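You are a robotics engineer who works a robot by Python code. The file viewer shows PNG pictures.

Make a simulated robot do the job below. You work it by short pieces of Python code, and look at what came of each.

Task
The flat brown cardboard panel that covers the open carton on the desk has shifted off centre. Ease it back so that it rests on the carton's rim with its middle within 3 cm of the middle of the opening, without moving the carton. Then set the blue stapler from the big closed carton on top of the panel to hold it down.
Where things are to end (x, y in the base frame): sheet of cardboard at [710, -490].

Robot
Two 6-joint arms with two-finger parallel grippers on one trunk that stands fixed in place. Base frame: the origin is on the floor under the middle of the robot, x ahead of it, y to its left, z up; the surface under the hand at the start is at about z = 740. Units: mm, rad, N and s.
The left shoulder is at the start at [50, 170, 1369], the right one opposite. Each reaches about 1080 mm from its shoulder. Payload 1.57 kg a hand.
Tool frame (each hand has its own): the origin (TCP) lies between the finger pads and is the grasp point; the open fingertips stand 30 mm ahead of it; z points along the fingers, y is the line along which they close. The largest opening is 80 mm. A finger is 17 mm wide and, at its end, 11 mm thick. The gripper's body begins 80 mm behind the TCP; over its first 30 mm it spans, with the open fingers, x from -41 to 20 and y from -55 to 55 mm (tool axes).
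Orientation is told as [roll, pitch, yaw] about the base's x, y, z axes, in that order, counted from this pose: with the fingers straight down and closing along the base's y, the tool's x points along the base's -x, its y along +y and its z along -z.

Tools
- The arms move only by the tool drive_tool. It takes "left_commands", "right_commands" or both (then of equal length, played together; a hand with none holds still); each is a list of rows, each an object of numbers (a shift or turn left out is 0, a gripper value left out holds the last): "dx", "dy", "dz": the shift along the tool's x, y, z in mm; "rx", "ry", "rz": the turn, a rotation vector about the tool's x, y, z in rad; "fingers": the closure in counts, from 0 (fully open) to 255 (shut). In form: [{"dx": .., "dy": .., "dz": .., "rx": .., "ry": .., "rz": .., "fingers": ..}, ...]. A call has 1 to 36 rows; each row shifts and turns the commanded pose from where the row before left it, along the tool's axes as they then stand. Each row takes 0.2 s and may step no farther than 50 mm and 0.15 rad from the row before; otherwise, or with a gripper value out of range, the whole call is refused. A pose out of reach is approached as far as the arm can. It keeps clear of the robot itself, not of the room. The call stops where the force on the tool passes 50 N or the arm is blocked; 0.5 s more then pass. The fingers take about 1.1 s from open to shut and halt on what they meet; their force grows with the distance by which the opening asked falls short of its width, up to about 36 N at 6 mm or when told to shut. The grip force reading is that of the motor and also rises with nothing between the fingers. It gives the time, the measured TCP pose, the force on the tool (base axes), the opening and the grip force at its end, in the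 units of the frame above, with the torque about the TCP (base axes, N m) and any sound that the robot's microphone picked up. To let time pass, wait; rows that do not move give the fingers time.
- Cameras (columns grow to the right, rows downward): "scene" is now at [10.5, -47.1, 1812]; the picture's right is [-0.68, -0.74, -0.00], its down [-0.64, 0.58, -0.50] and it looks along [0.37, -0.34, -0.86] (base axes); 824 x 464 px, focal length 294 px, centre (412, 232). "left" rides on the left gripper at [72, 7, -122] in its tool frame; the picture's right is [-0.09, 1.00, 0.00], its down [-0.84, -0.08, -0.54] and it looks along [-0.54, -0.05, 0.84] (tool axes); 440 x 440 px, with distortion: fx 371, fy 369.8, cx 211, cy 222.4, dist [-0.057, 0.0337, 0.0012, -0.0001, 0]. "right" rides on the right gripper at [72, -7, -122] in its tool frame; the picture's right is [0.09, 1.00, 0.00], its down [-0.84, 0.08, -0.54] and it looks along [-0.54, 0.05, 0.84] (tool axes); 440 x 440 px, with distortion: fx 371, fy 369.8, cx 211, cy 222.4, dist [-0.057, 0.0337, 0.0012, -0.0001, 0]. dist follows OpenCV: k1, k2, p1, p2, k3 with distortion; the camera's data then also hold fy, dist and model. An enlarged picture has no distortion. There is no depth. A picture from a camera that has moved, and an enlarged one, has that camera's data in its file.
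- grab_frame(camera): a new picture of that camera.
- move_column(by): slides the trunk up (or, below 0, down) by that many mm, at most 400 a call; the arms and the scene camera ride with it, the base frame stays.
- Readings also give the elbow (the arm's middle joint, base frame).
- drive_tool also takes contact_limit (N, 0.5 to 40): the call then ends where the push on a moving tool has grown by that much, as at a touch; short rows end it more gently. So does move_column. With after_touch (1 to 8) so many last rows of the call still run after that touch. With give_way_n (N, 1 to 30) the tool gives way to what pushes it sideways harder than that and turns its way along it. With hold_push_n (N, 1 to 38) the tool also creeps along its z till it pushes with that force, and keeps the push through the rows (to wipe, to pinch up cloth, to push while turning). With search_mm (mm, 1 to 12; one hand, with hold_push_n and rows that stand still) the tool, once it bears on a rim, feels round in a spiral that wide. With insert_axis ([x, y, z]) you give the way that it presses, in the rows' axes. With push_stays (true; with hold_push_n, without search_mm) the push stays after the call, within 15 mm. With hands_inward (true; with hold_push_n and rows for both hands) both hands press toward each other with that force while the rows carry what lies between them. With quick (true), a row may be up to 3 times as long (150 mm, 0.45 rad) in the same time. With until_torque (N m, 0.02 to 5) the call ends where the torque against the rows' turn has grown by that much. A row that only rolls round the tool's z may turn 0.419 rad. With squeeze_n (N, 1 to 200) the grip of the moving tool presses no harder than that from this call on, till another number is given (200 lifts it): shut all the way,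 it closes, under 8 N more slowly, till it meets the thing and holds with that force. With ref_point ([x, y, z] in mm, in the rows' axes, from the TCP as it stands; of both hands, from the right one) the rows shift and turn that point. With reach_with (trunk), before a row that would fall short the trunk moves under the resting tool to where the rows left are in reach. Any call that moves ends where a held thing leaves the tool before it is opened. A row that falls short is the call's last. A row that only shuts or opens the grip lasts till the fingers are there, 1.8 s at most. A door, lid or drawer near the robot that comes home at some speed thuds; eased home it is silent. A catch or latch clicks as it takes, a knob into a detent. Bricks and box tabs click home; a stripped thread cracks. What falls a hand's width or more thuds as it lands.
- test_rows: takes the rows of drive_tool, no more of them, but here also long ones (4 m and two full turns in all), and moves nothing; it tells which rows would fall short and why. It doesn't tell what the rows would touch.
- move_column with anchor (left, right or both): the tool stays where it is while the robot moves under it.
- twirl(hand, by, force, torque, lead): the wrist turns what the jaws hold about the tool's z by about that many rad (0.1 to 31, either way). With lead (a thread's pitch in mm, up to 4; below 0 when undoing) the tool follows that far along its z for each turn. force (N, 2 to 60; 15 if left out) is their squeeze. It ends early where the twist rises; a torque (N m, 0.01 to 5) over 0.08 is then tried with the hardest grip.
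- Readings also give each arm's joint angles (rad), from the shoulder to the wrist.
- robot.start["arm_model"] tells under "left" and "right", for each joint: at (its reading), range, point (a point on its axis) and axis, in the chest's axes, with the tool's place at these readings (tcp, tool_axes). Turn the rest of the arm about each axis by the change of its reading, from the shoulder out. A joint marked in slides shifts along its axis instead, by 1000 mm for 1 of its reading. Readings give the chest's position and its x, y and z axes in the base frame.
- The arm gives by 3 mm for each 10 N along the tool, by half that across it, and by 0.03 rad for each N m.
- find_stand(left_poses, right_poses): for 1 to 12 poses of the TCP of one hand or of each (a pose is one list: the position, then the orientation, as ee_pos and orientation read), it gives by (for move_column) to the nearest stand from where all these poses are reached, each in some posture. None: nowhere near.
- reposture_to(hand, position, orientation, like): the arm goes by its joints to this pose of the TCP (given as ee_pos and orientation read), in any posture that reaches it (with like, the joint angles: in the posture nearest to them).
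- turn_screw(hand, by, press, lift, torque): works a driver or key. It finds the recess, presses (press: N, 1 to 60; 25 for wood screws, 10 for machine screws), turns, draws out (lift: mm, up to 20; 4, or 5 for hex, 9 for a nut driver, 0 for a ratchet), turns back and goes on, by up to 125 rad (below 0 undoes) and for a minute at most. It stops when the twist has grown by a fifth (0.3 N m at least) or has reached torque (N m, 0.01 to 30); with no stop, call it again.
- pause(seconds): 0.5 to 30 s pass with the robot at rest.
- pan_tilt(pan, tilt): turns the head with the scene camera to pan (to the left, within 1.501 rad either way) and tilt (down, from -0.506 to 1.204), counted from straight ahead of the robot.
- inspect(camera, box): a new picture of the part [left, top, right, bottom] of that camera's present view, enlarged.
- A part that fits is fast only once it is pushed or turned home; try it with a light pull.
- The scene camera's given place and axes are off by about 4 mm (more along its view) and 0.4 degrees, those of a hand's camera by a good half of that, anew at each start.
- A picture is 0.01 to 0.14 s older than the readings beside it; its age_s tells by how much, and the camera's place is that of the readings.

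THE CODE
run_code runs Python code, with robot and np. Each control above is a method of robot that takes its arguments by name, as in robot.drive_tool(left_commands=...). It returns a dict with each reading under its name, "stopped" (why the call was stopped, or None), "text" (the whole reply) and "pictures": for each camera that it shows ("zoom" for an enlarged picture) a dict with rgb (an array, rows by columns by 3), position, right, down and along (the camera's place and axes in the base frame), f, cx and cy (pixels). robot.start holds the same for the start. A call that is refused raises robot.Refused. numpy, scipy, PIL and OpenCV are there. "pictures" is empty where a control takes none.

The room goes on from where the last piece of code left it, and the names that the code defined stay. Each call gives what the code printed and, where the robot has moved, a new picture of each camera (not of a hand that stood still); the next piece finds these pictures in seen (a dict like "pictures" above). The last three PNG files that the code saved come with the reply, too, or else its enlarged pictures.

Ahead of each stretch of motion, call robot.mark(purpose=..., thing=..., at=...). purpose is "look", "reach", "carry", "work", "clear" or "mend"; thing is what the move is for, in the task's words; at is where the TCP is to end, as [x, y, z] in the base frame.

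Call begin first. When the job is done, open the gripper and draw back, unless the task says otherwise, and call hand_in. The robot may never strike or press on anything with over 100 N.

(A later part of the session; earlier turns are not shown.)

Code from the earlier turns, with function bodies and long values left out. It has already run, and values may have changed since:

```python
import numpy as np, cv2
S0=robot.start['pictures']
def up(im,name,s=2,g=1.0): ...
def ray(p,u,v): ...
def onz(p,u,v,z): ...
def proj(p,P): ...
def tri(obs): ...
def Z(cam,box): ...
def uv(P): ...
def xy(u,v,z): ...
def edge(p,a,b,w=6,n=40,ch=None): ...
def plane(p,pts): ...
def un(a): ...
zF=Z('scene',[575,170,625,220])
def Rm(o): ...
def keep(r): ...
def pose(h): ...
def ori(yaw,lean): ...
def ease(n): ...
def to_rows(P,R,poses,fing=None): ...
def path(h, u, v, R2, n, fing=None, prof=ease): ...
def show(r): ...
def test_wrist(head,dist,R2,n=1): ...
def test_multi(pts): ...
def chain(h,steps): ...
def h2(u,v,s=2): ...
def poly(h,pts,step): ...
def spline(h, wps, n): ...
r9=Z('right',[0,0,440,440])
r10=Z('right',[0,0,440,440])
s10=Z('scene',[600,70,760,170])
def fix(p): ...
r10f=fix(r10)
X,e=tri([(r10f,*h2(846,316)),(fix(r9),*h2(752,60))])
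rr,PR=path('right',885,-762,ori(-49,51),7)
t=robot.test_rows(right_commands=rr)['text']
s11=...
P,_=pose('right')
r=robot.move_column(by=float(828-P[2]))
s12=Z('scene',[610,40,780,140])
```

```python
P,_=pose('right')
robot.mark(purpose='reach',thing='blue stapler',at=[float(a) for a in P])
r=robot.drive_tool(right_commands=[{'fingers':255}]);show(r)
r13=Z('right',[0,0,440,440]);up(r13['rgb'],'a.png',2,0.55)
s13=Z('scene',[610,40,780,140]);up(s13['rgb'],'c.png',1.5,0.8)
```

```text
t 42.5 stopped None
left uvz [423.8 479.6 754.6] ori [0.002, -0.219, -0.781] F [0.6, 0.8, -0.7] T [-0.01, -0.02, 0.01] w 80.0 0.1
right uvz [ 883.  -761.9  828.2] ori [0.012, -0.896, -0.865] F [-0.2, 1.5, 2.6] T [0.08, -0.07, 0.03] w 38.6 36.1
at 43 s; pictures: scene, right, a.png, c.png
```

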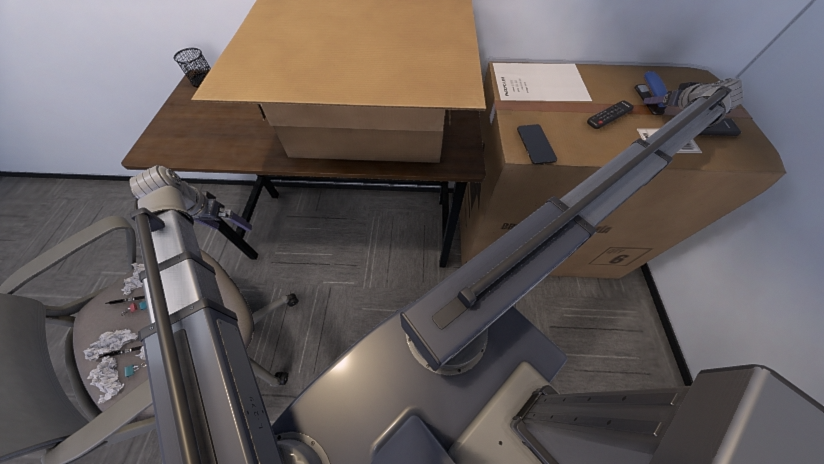

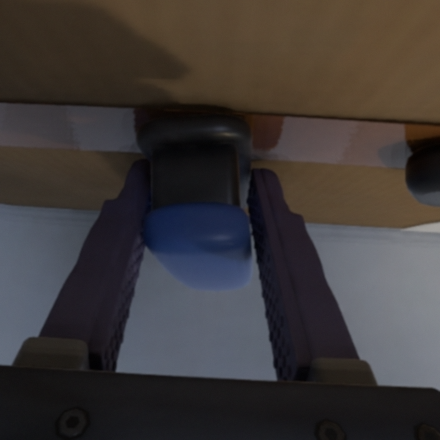

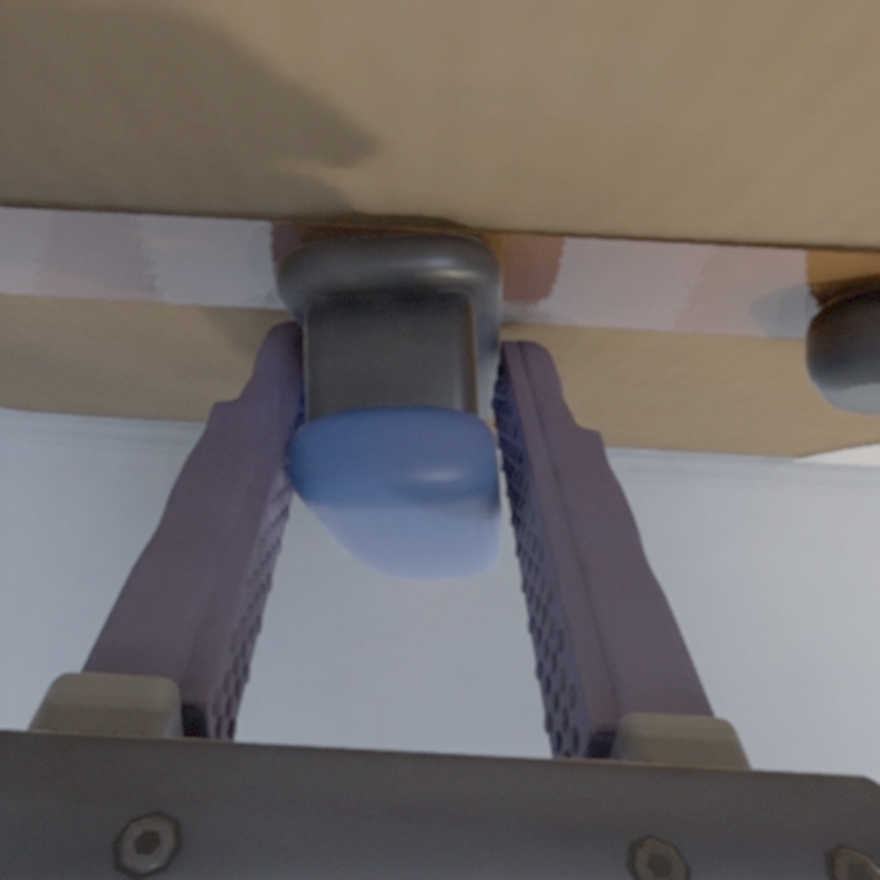

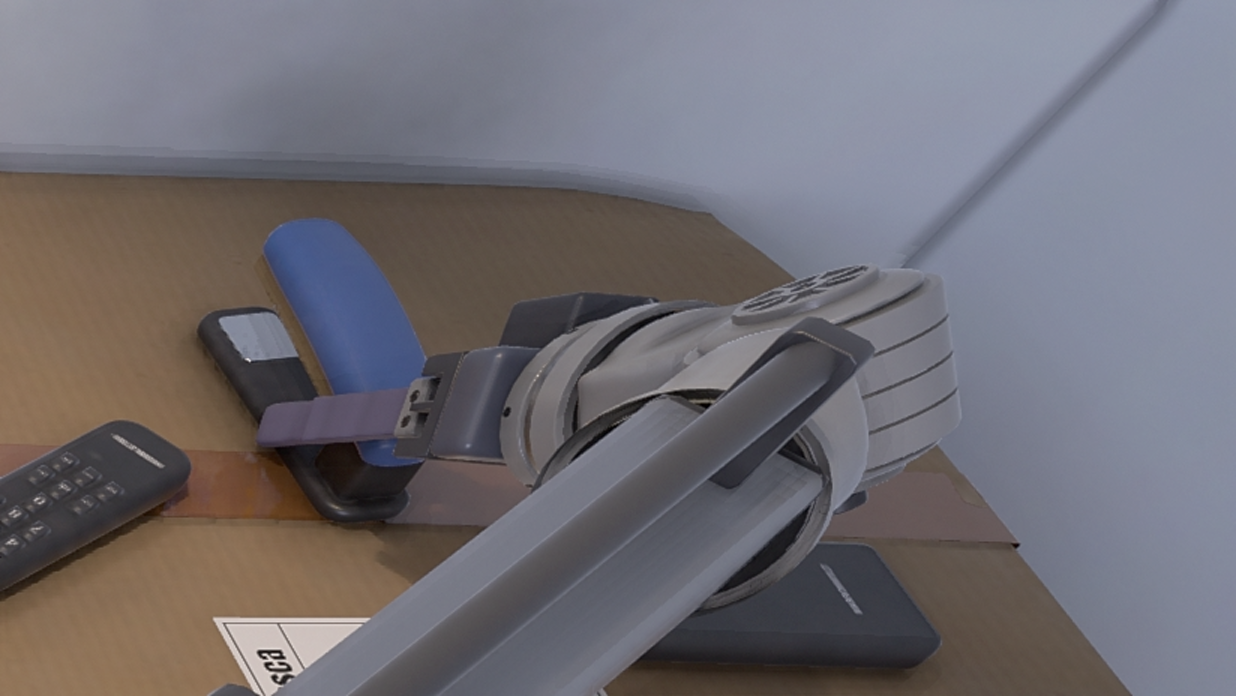

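```python
P,_=pose('right')
robot.mark(purpose='carry',thing='blue stapler',at=[float(P[0]),float(P[1]),float(P[2]+265)])
r=robot.move_column(by=265);show(r)
r14=Z('right',[0,0,440,440]);up(r14['rgb'],'a.png',2,0.55)
s14=Z('scene',[610,40,780,140]);up(s14['rgb'],'c.png',1.5,0.8)
```

```text
t 46.0 stopped None
left uvz [ 423.8  478.6 1017. ] ori [0.002, -0.219, -0.781] F [0.1, 1.4, -0.8] T [-0.03, -0.01, 0.0] w 80.0 0.2
right uvz [ 884.1 -762.9 1093.8] ori [-0.001, -0.895, -0.854] F [0.4, -1.5, -2.7] T [0.06, 0.04, -0.01] w 38.6 35.6
at 46 s; pictures: scene, right, left, a.png, c.png
```

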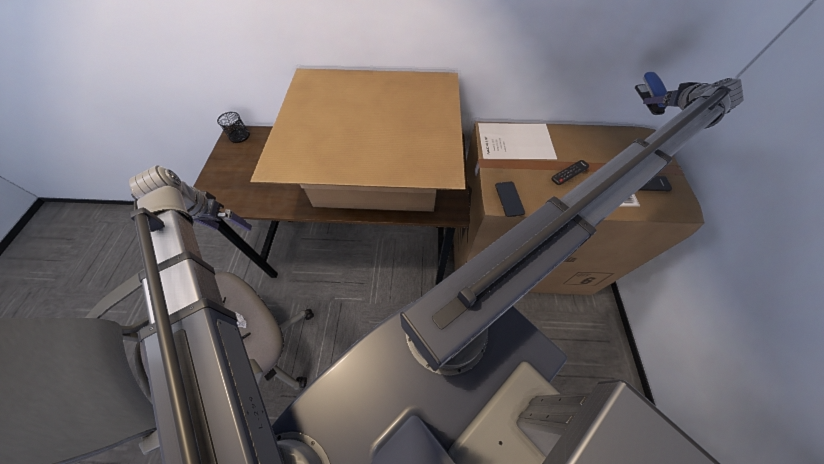

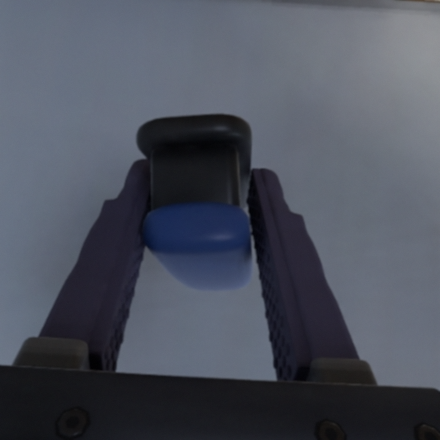

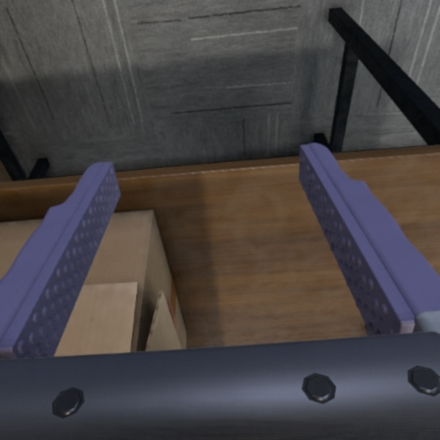

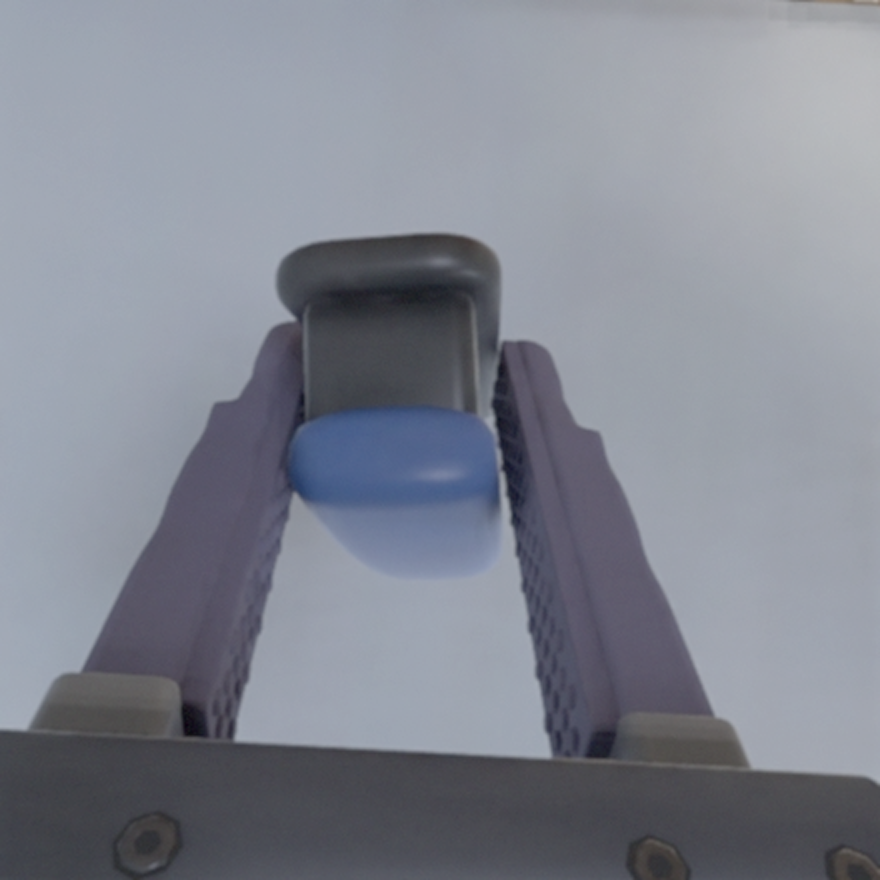

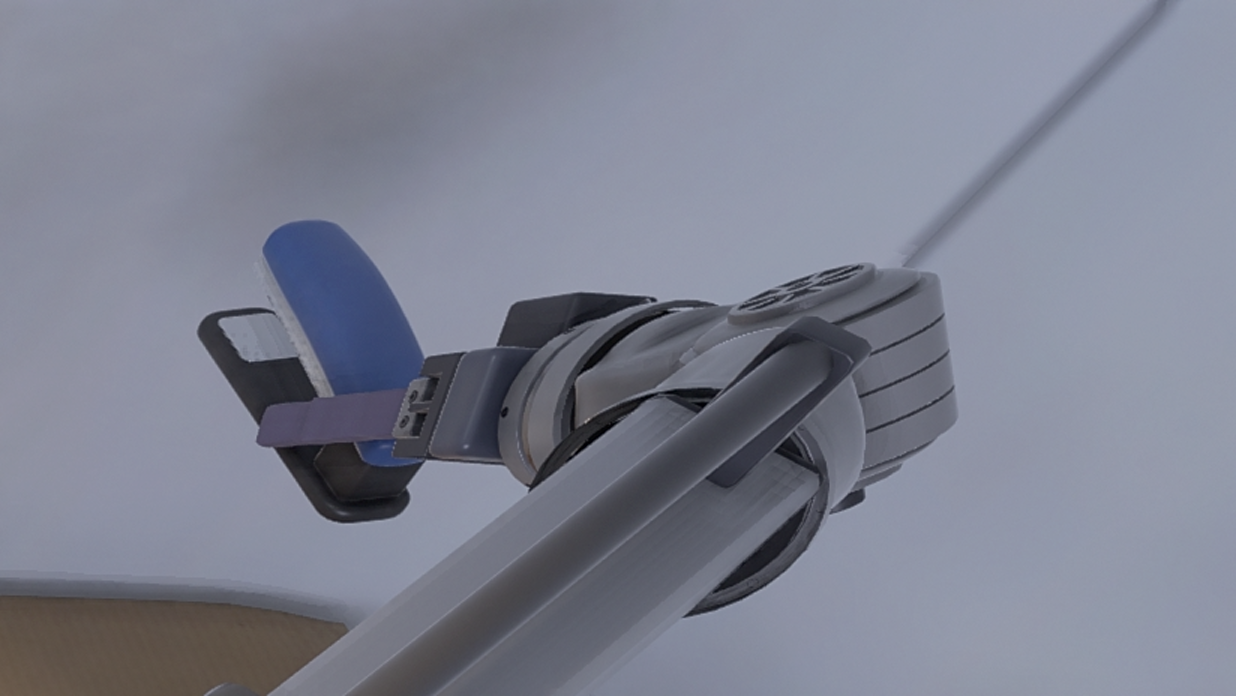

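```python
for n in (28,29,30,32,34):
    rr,PR=path('right',814,153,ori(-49,51.2),n)
    t=robot.test_rows(right_commands=rr)['text'];m=max(np.linalg.norm([q['dx'],q['dy'],q['dz']]) for q in rr);print(n,m,t[:150])
    if t.startswith('every') and m<49: break
if t.startswith('every') and m<49:
    robot.mark(purpose='carry',thing='blue stapler',at=[float(PR[0]),float(PR[1]),1048.0])
    r=robot.drive_tool(right_commands=rr);show(r)
    r15=Z('right',[0,0,440,440]);up(r15['rgb'],'a.png',2,0.7)
    s15=Z('scene',[230,40,490,220]);up(s15['rgb'],'c.png',1.5,0.9)
```

```text
28 45.83863952925317 every row is in reach
t 52.7 stopped None
left uvz [ 424.6  478.5 1017.2] ori [0.002, -0.219, -0.781] F [-0.7, 0.0, 0.3] T [-0.01, 0.03, -0.01] w 80.0 0.0
right uvz [ 811.2  152.6 1094.4] ori [-0.002, -0.896, -0.854] F [0.4, 0.2, -2.0] T [0.02, 0.07, -0.03] w 38.2 35.6
at 53 s; pictures: scene, right, a.png, c.png
```

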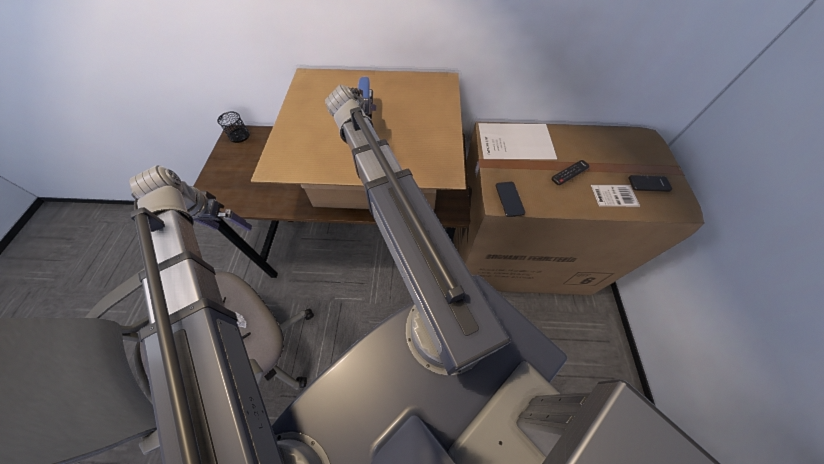

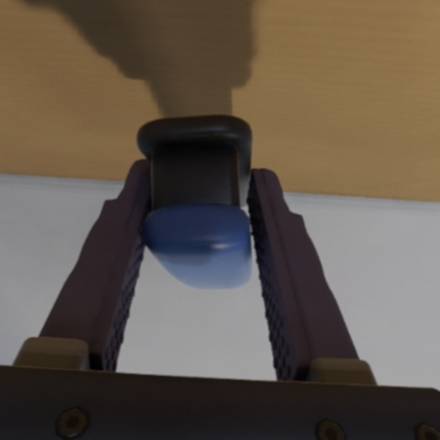

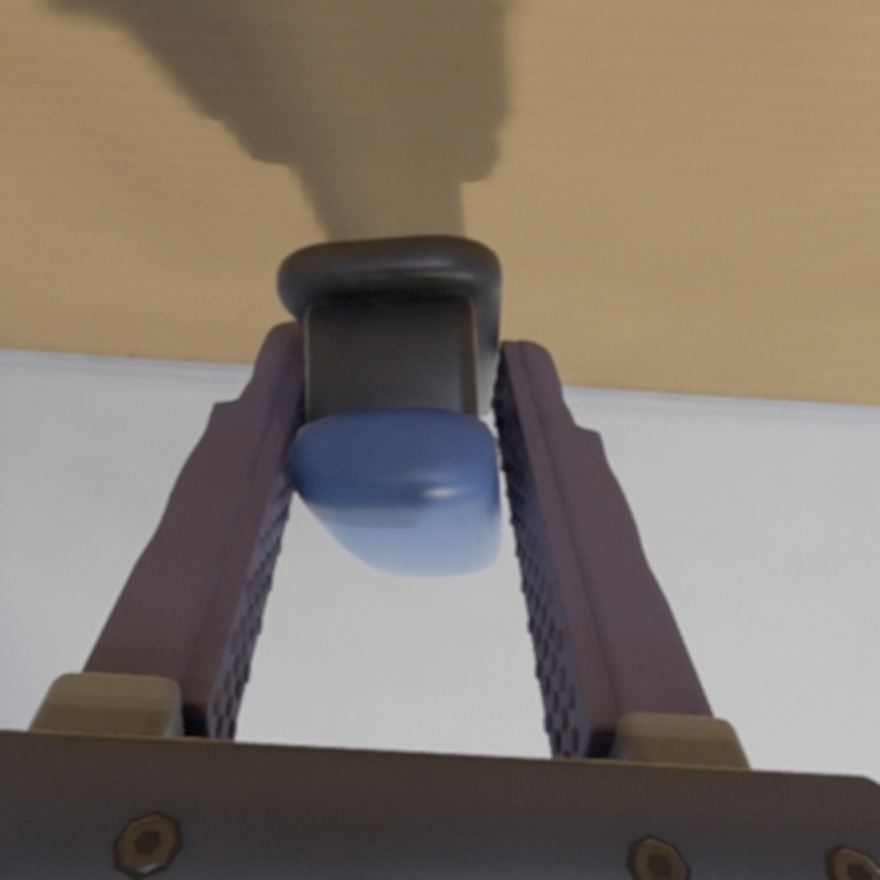

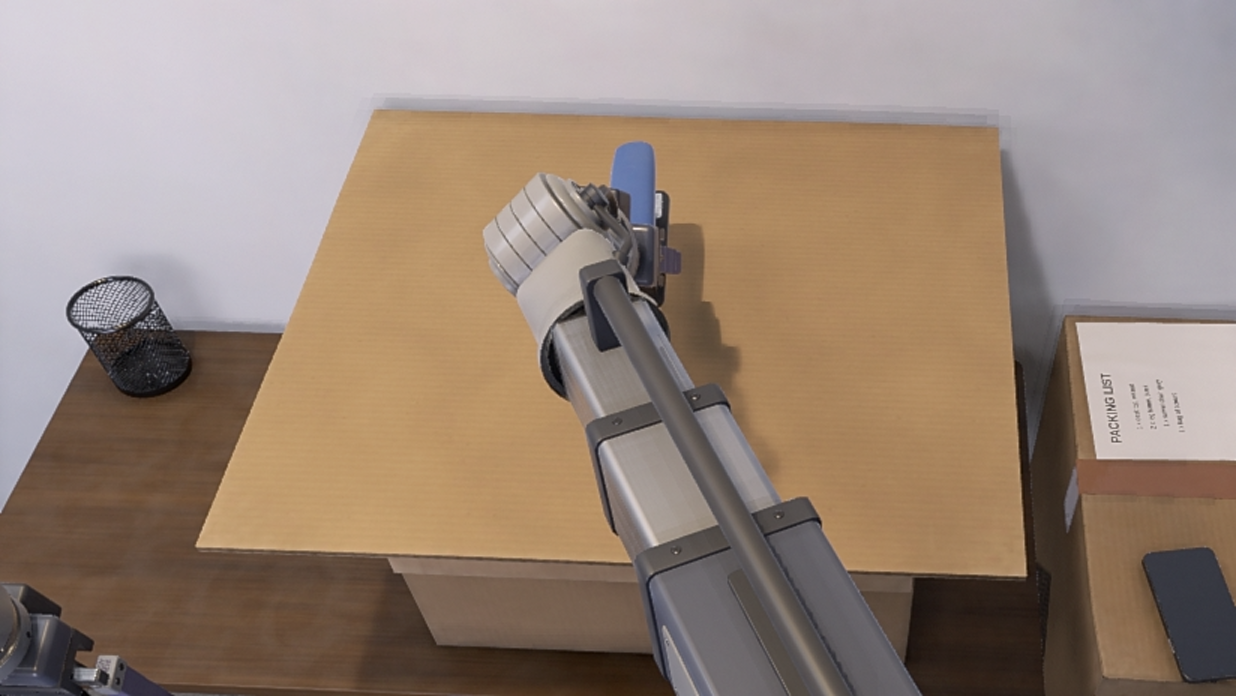

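```python
P,_=pose('right')
robot.mark(purpose='carry',thing='blue stapler',at=[float(P[0]),float(P[1]),1047.0])
r=robot.move_column(by=-52,contact_limit=3);show(r)
r16=Z('right',[0,0,440,440]);up(r16['rgb'],'a.png',2,0.7)
```

```text
t 56.6 stopped the force on the tool changed by as much as was asked; the commanded pose is now the measured one
left uvz [424.7 478.9 967.2] ori [0.002, -0.219, -0.781] F [0.5, 0.5, -0.7] T [0.01, 0.0, 0.0] w 80.0 0.0
right uvz [ 812.   153.4 1043.4] ori [0.005, -0.904, -0.858] F [-0.3, -0.5, -2.6] T [0.02, 0.03, -0.03] w 38.1 35.5
at 57 s; pictures: scene, right, left, a.png
```

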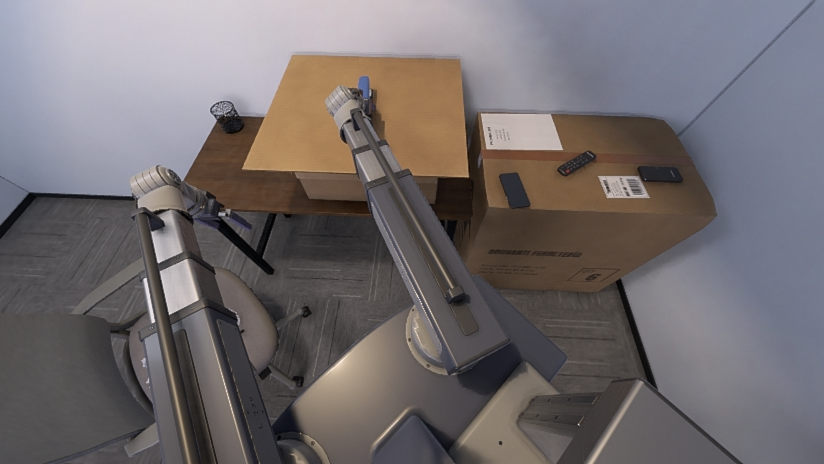

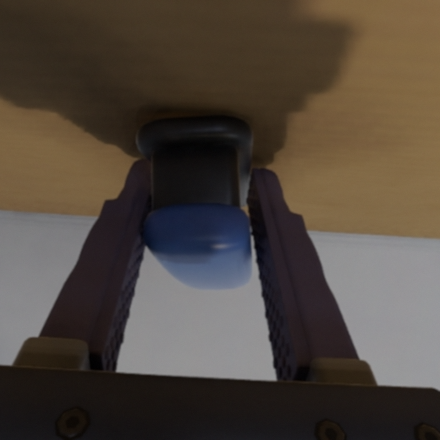

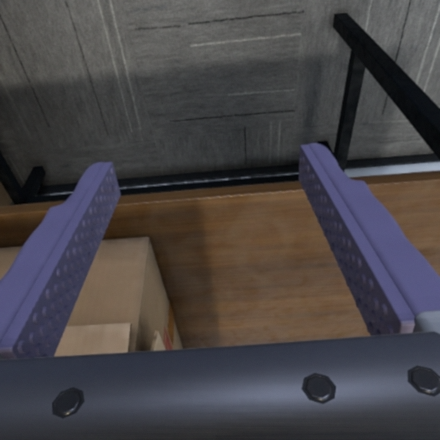

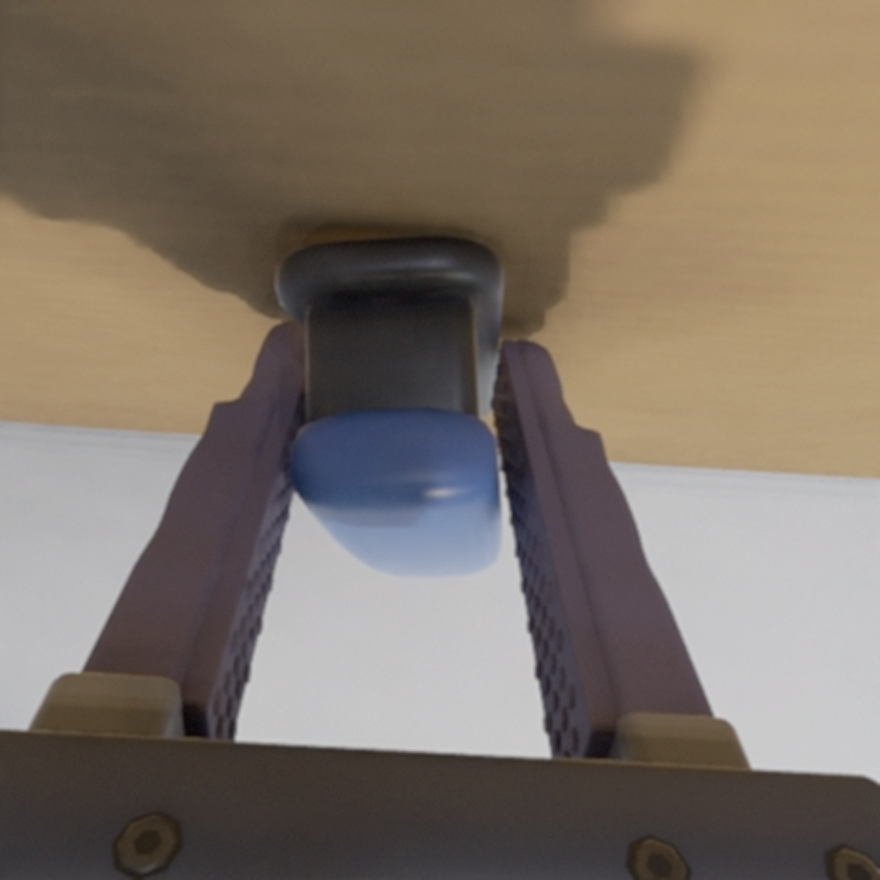

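```python
P,_=pose('right')
robot.mark(purpose='clear',thing='blue stapler',at=[float(P[0]),float(P[1]),float(P[2]+100)])
r=robot.drive_tool(right_commands=[{'fingers':0}]);show(r)
if r['right_gripper_width']>70:
    r=robot.move_column(by=100);show(r)
for tgt in [(640,-60,20),(660,-60,25),(680,-60,30)]:
    rr,PR=path('right',tgt[0],tgt[1],ori(-49,tgt[2]),9)
    print(tgt,uv(PR),robot.test_rows(right_commands=rr)['text'][:150])
```

```text
t 57.6 stopped None
left uvz [424.2 478.9 967.4] ori [0.002, -0.219, -0.781] F [0.9, 0.8, 0.4] T [0.0, -0.01, -0.01] w 80.0 0.0
right uvz [ 812.3  153.5 1043.3] ori [0.003, -0.902, -0.858] F [0.4, -0.1, 0.5] T [0.01, 0.01, -0.03] w 79.9 0.1
t 59.3 stopped None
left uvz [ 425.   479.1 1066.3] ori [0.002, -0.219, -0.781] F [0.1, 0.0, -0.5] T [-0.05, -0.03, 0.04] w 80.0 0.1
right uvz [ 811.8  153.1 1145.2] ori [0.003, -0.902, -0.858] F [-0.6, -0.6, 0.1] T [-0.02, -0.02, -0.01] w 79.9 0.0
(640, -60, 20) [ 640.   -60.  1074.9] every row is in reach
(660, -60, 25) [ 660.   -60.  1082.2] every row is in reach
(680, -60, 30) [ 680.   -60.  1091.1] every row is in reach
at 59 s; pictures: scene, right, left
```

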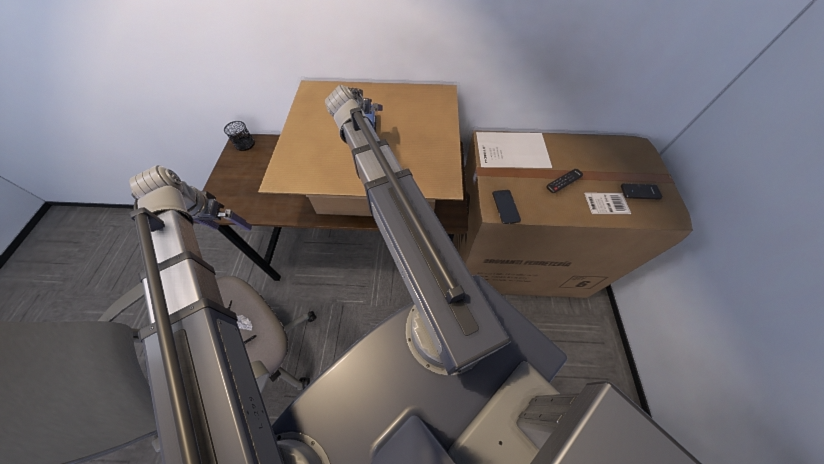

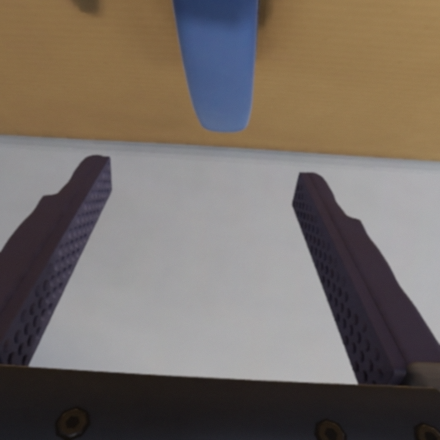

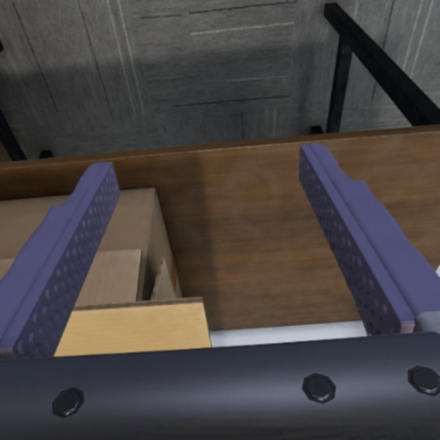

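```python
for n in (14,15,16):
    rr,PR=path('right',730,-240,None,n)
    t=robot.test_rows(right_commands=rr)['text'];print(n,t[:150])
    if t.startswith('every'): break
if t.startswith('every'):
    robot.mark(purpose='clear',thing='blue stapler',at=[float(a) for a in PR])
    r=robot.drive_tool(right_commands=rr);show(r)
    s17=Z('scene',[230,60,490,230]);up(s17['rgb'],'c.png',1.5,0.9)
    s18=Z('scene',[340,90,410,140]);up(s18['rgb'],'a.png',1,0.9)
```

```text
14 every row is in reach
t 63.2 stopped None
left uvz [ 424.8  478.6 1066.6] ori [0.002, -0.219, -0.781] F [0.1, 0.6, -0.4] T [0.01, 0.0, -0.03] w 80.0 0.1
right uvz [ 729.7 -238.9 1145.4] ori [0.005, -0.902, -0.858] F [-0.1, 0.2, 0.1] T [0.0, -0.03, -0.02] w 79.9 0.0
at 63 s; pictures: scene, right, c.png, a.png
```

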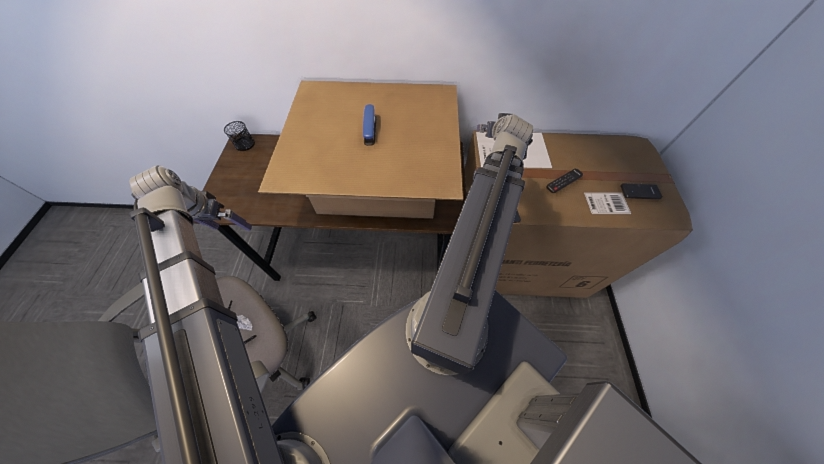

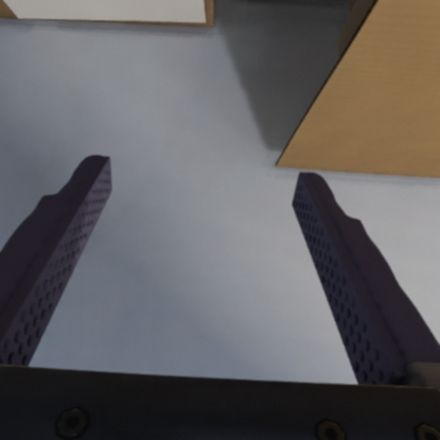

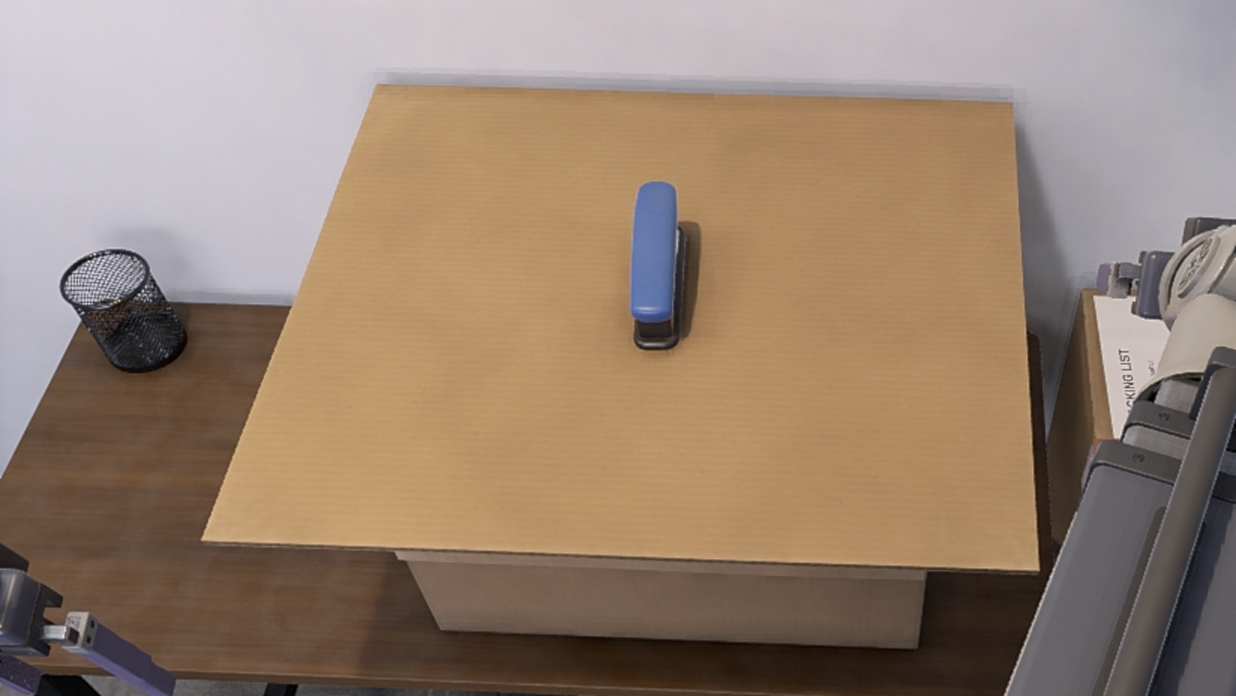

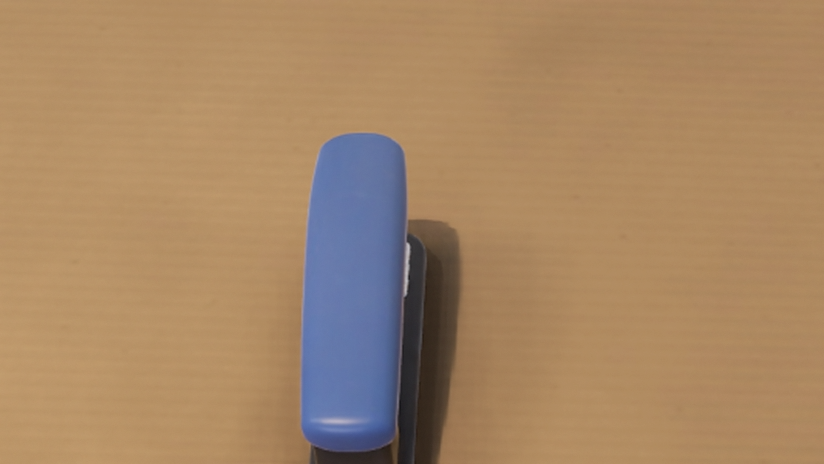

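```python
for z in (1014,1018):
    C=np.array([uv(onz(s17,*h2(*q,1.5),z)) for q in [(377,85),(1012,103),(1039,570),(202,540)]]);print(z,C[:,:2].ravel(),'centre',xy(*C.mean(0)))
print('carton foot now',[uv(onz(s17,*h2(*q,1.5),740)) for q in [(441,629),(917,649)]],'at start (680.5,-83.2)')
print('stapler rear',uv(onz(s17,*h2(656,349,1.5),1016)))
sc2=seen['scene']
for name,a,b,z in [('pen holder',(252,157),(243,143),745),('remote',(555,194),(564,181),810),('bank',(628,204),(641,191),808),('phone',(500,218),(506,206),806)]:
    print(name,uv(onz(S0['scene'],*a,z)),uv(onz(sc2,*b,z)))
```

```text
1014 [1135.2  465.6 1132.5 -153.9  574.  -155.3  575.3  465.6] centre [ 714.  -494.1 1014. ]
1018 [1129.   462.9 1126.4 -153.2  571.  -154.6  572.2  462.9] centre [ 710.  -491.6 1018. ]
carton foot now [array([682.5, 386.2, 740. ]), array([679. , -82.1, 740. ])] at start (680.5,-83.2)
stapler rear [ 785.2  150.6 1016. ]
pen holder [1054.4  808.7  745. ] [1059.   811.5  745. ]
remote [ 836.4 -601.9  810. ] [ 834.6 -601.9  810. ]
bank [ 798.3 -897.7  808. ] [ 798.  -894.5  808. ]
phone [ 706.5 -355.8  806. ] [ 704.6 -356.5  806. ]
at 63 s; pictures: none, as the robot has not moved
```

Request:
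hand_in()

```text
Handed in.
```

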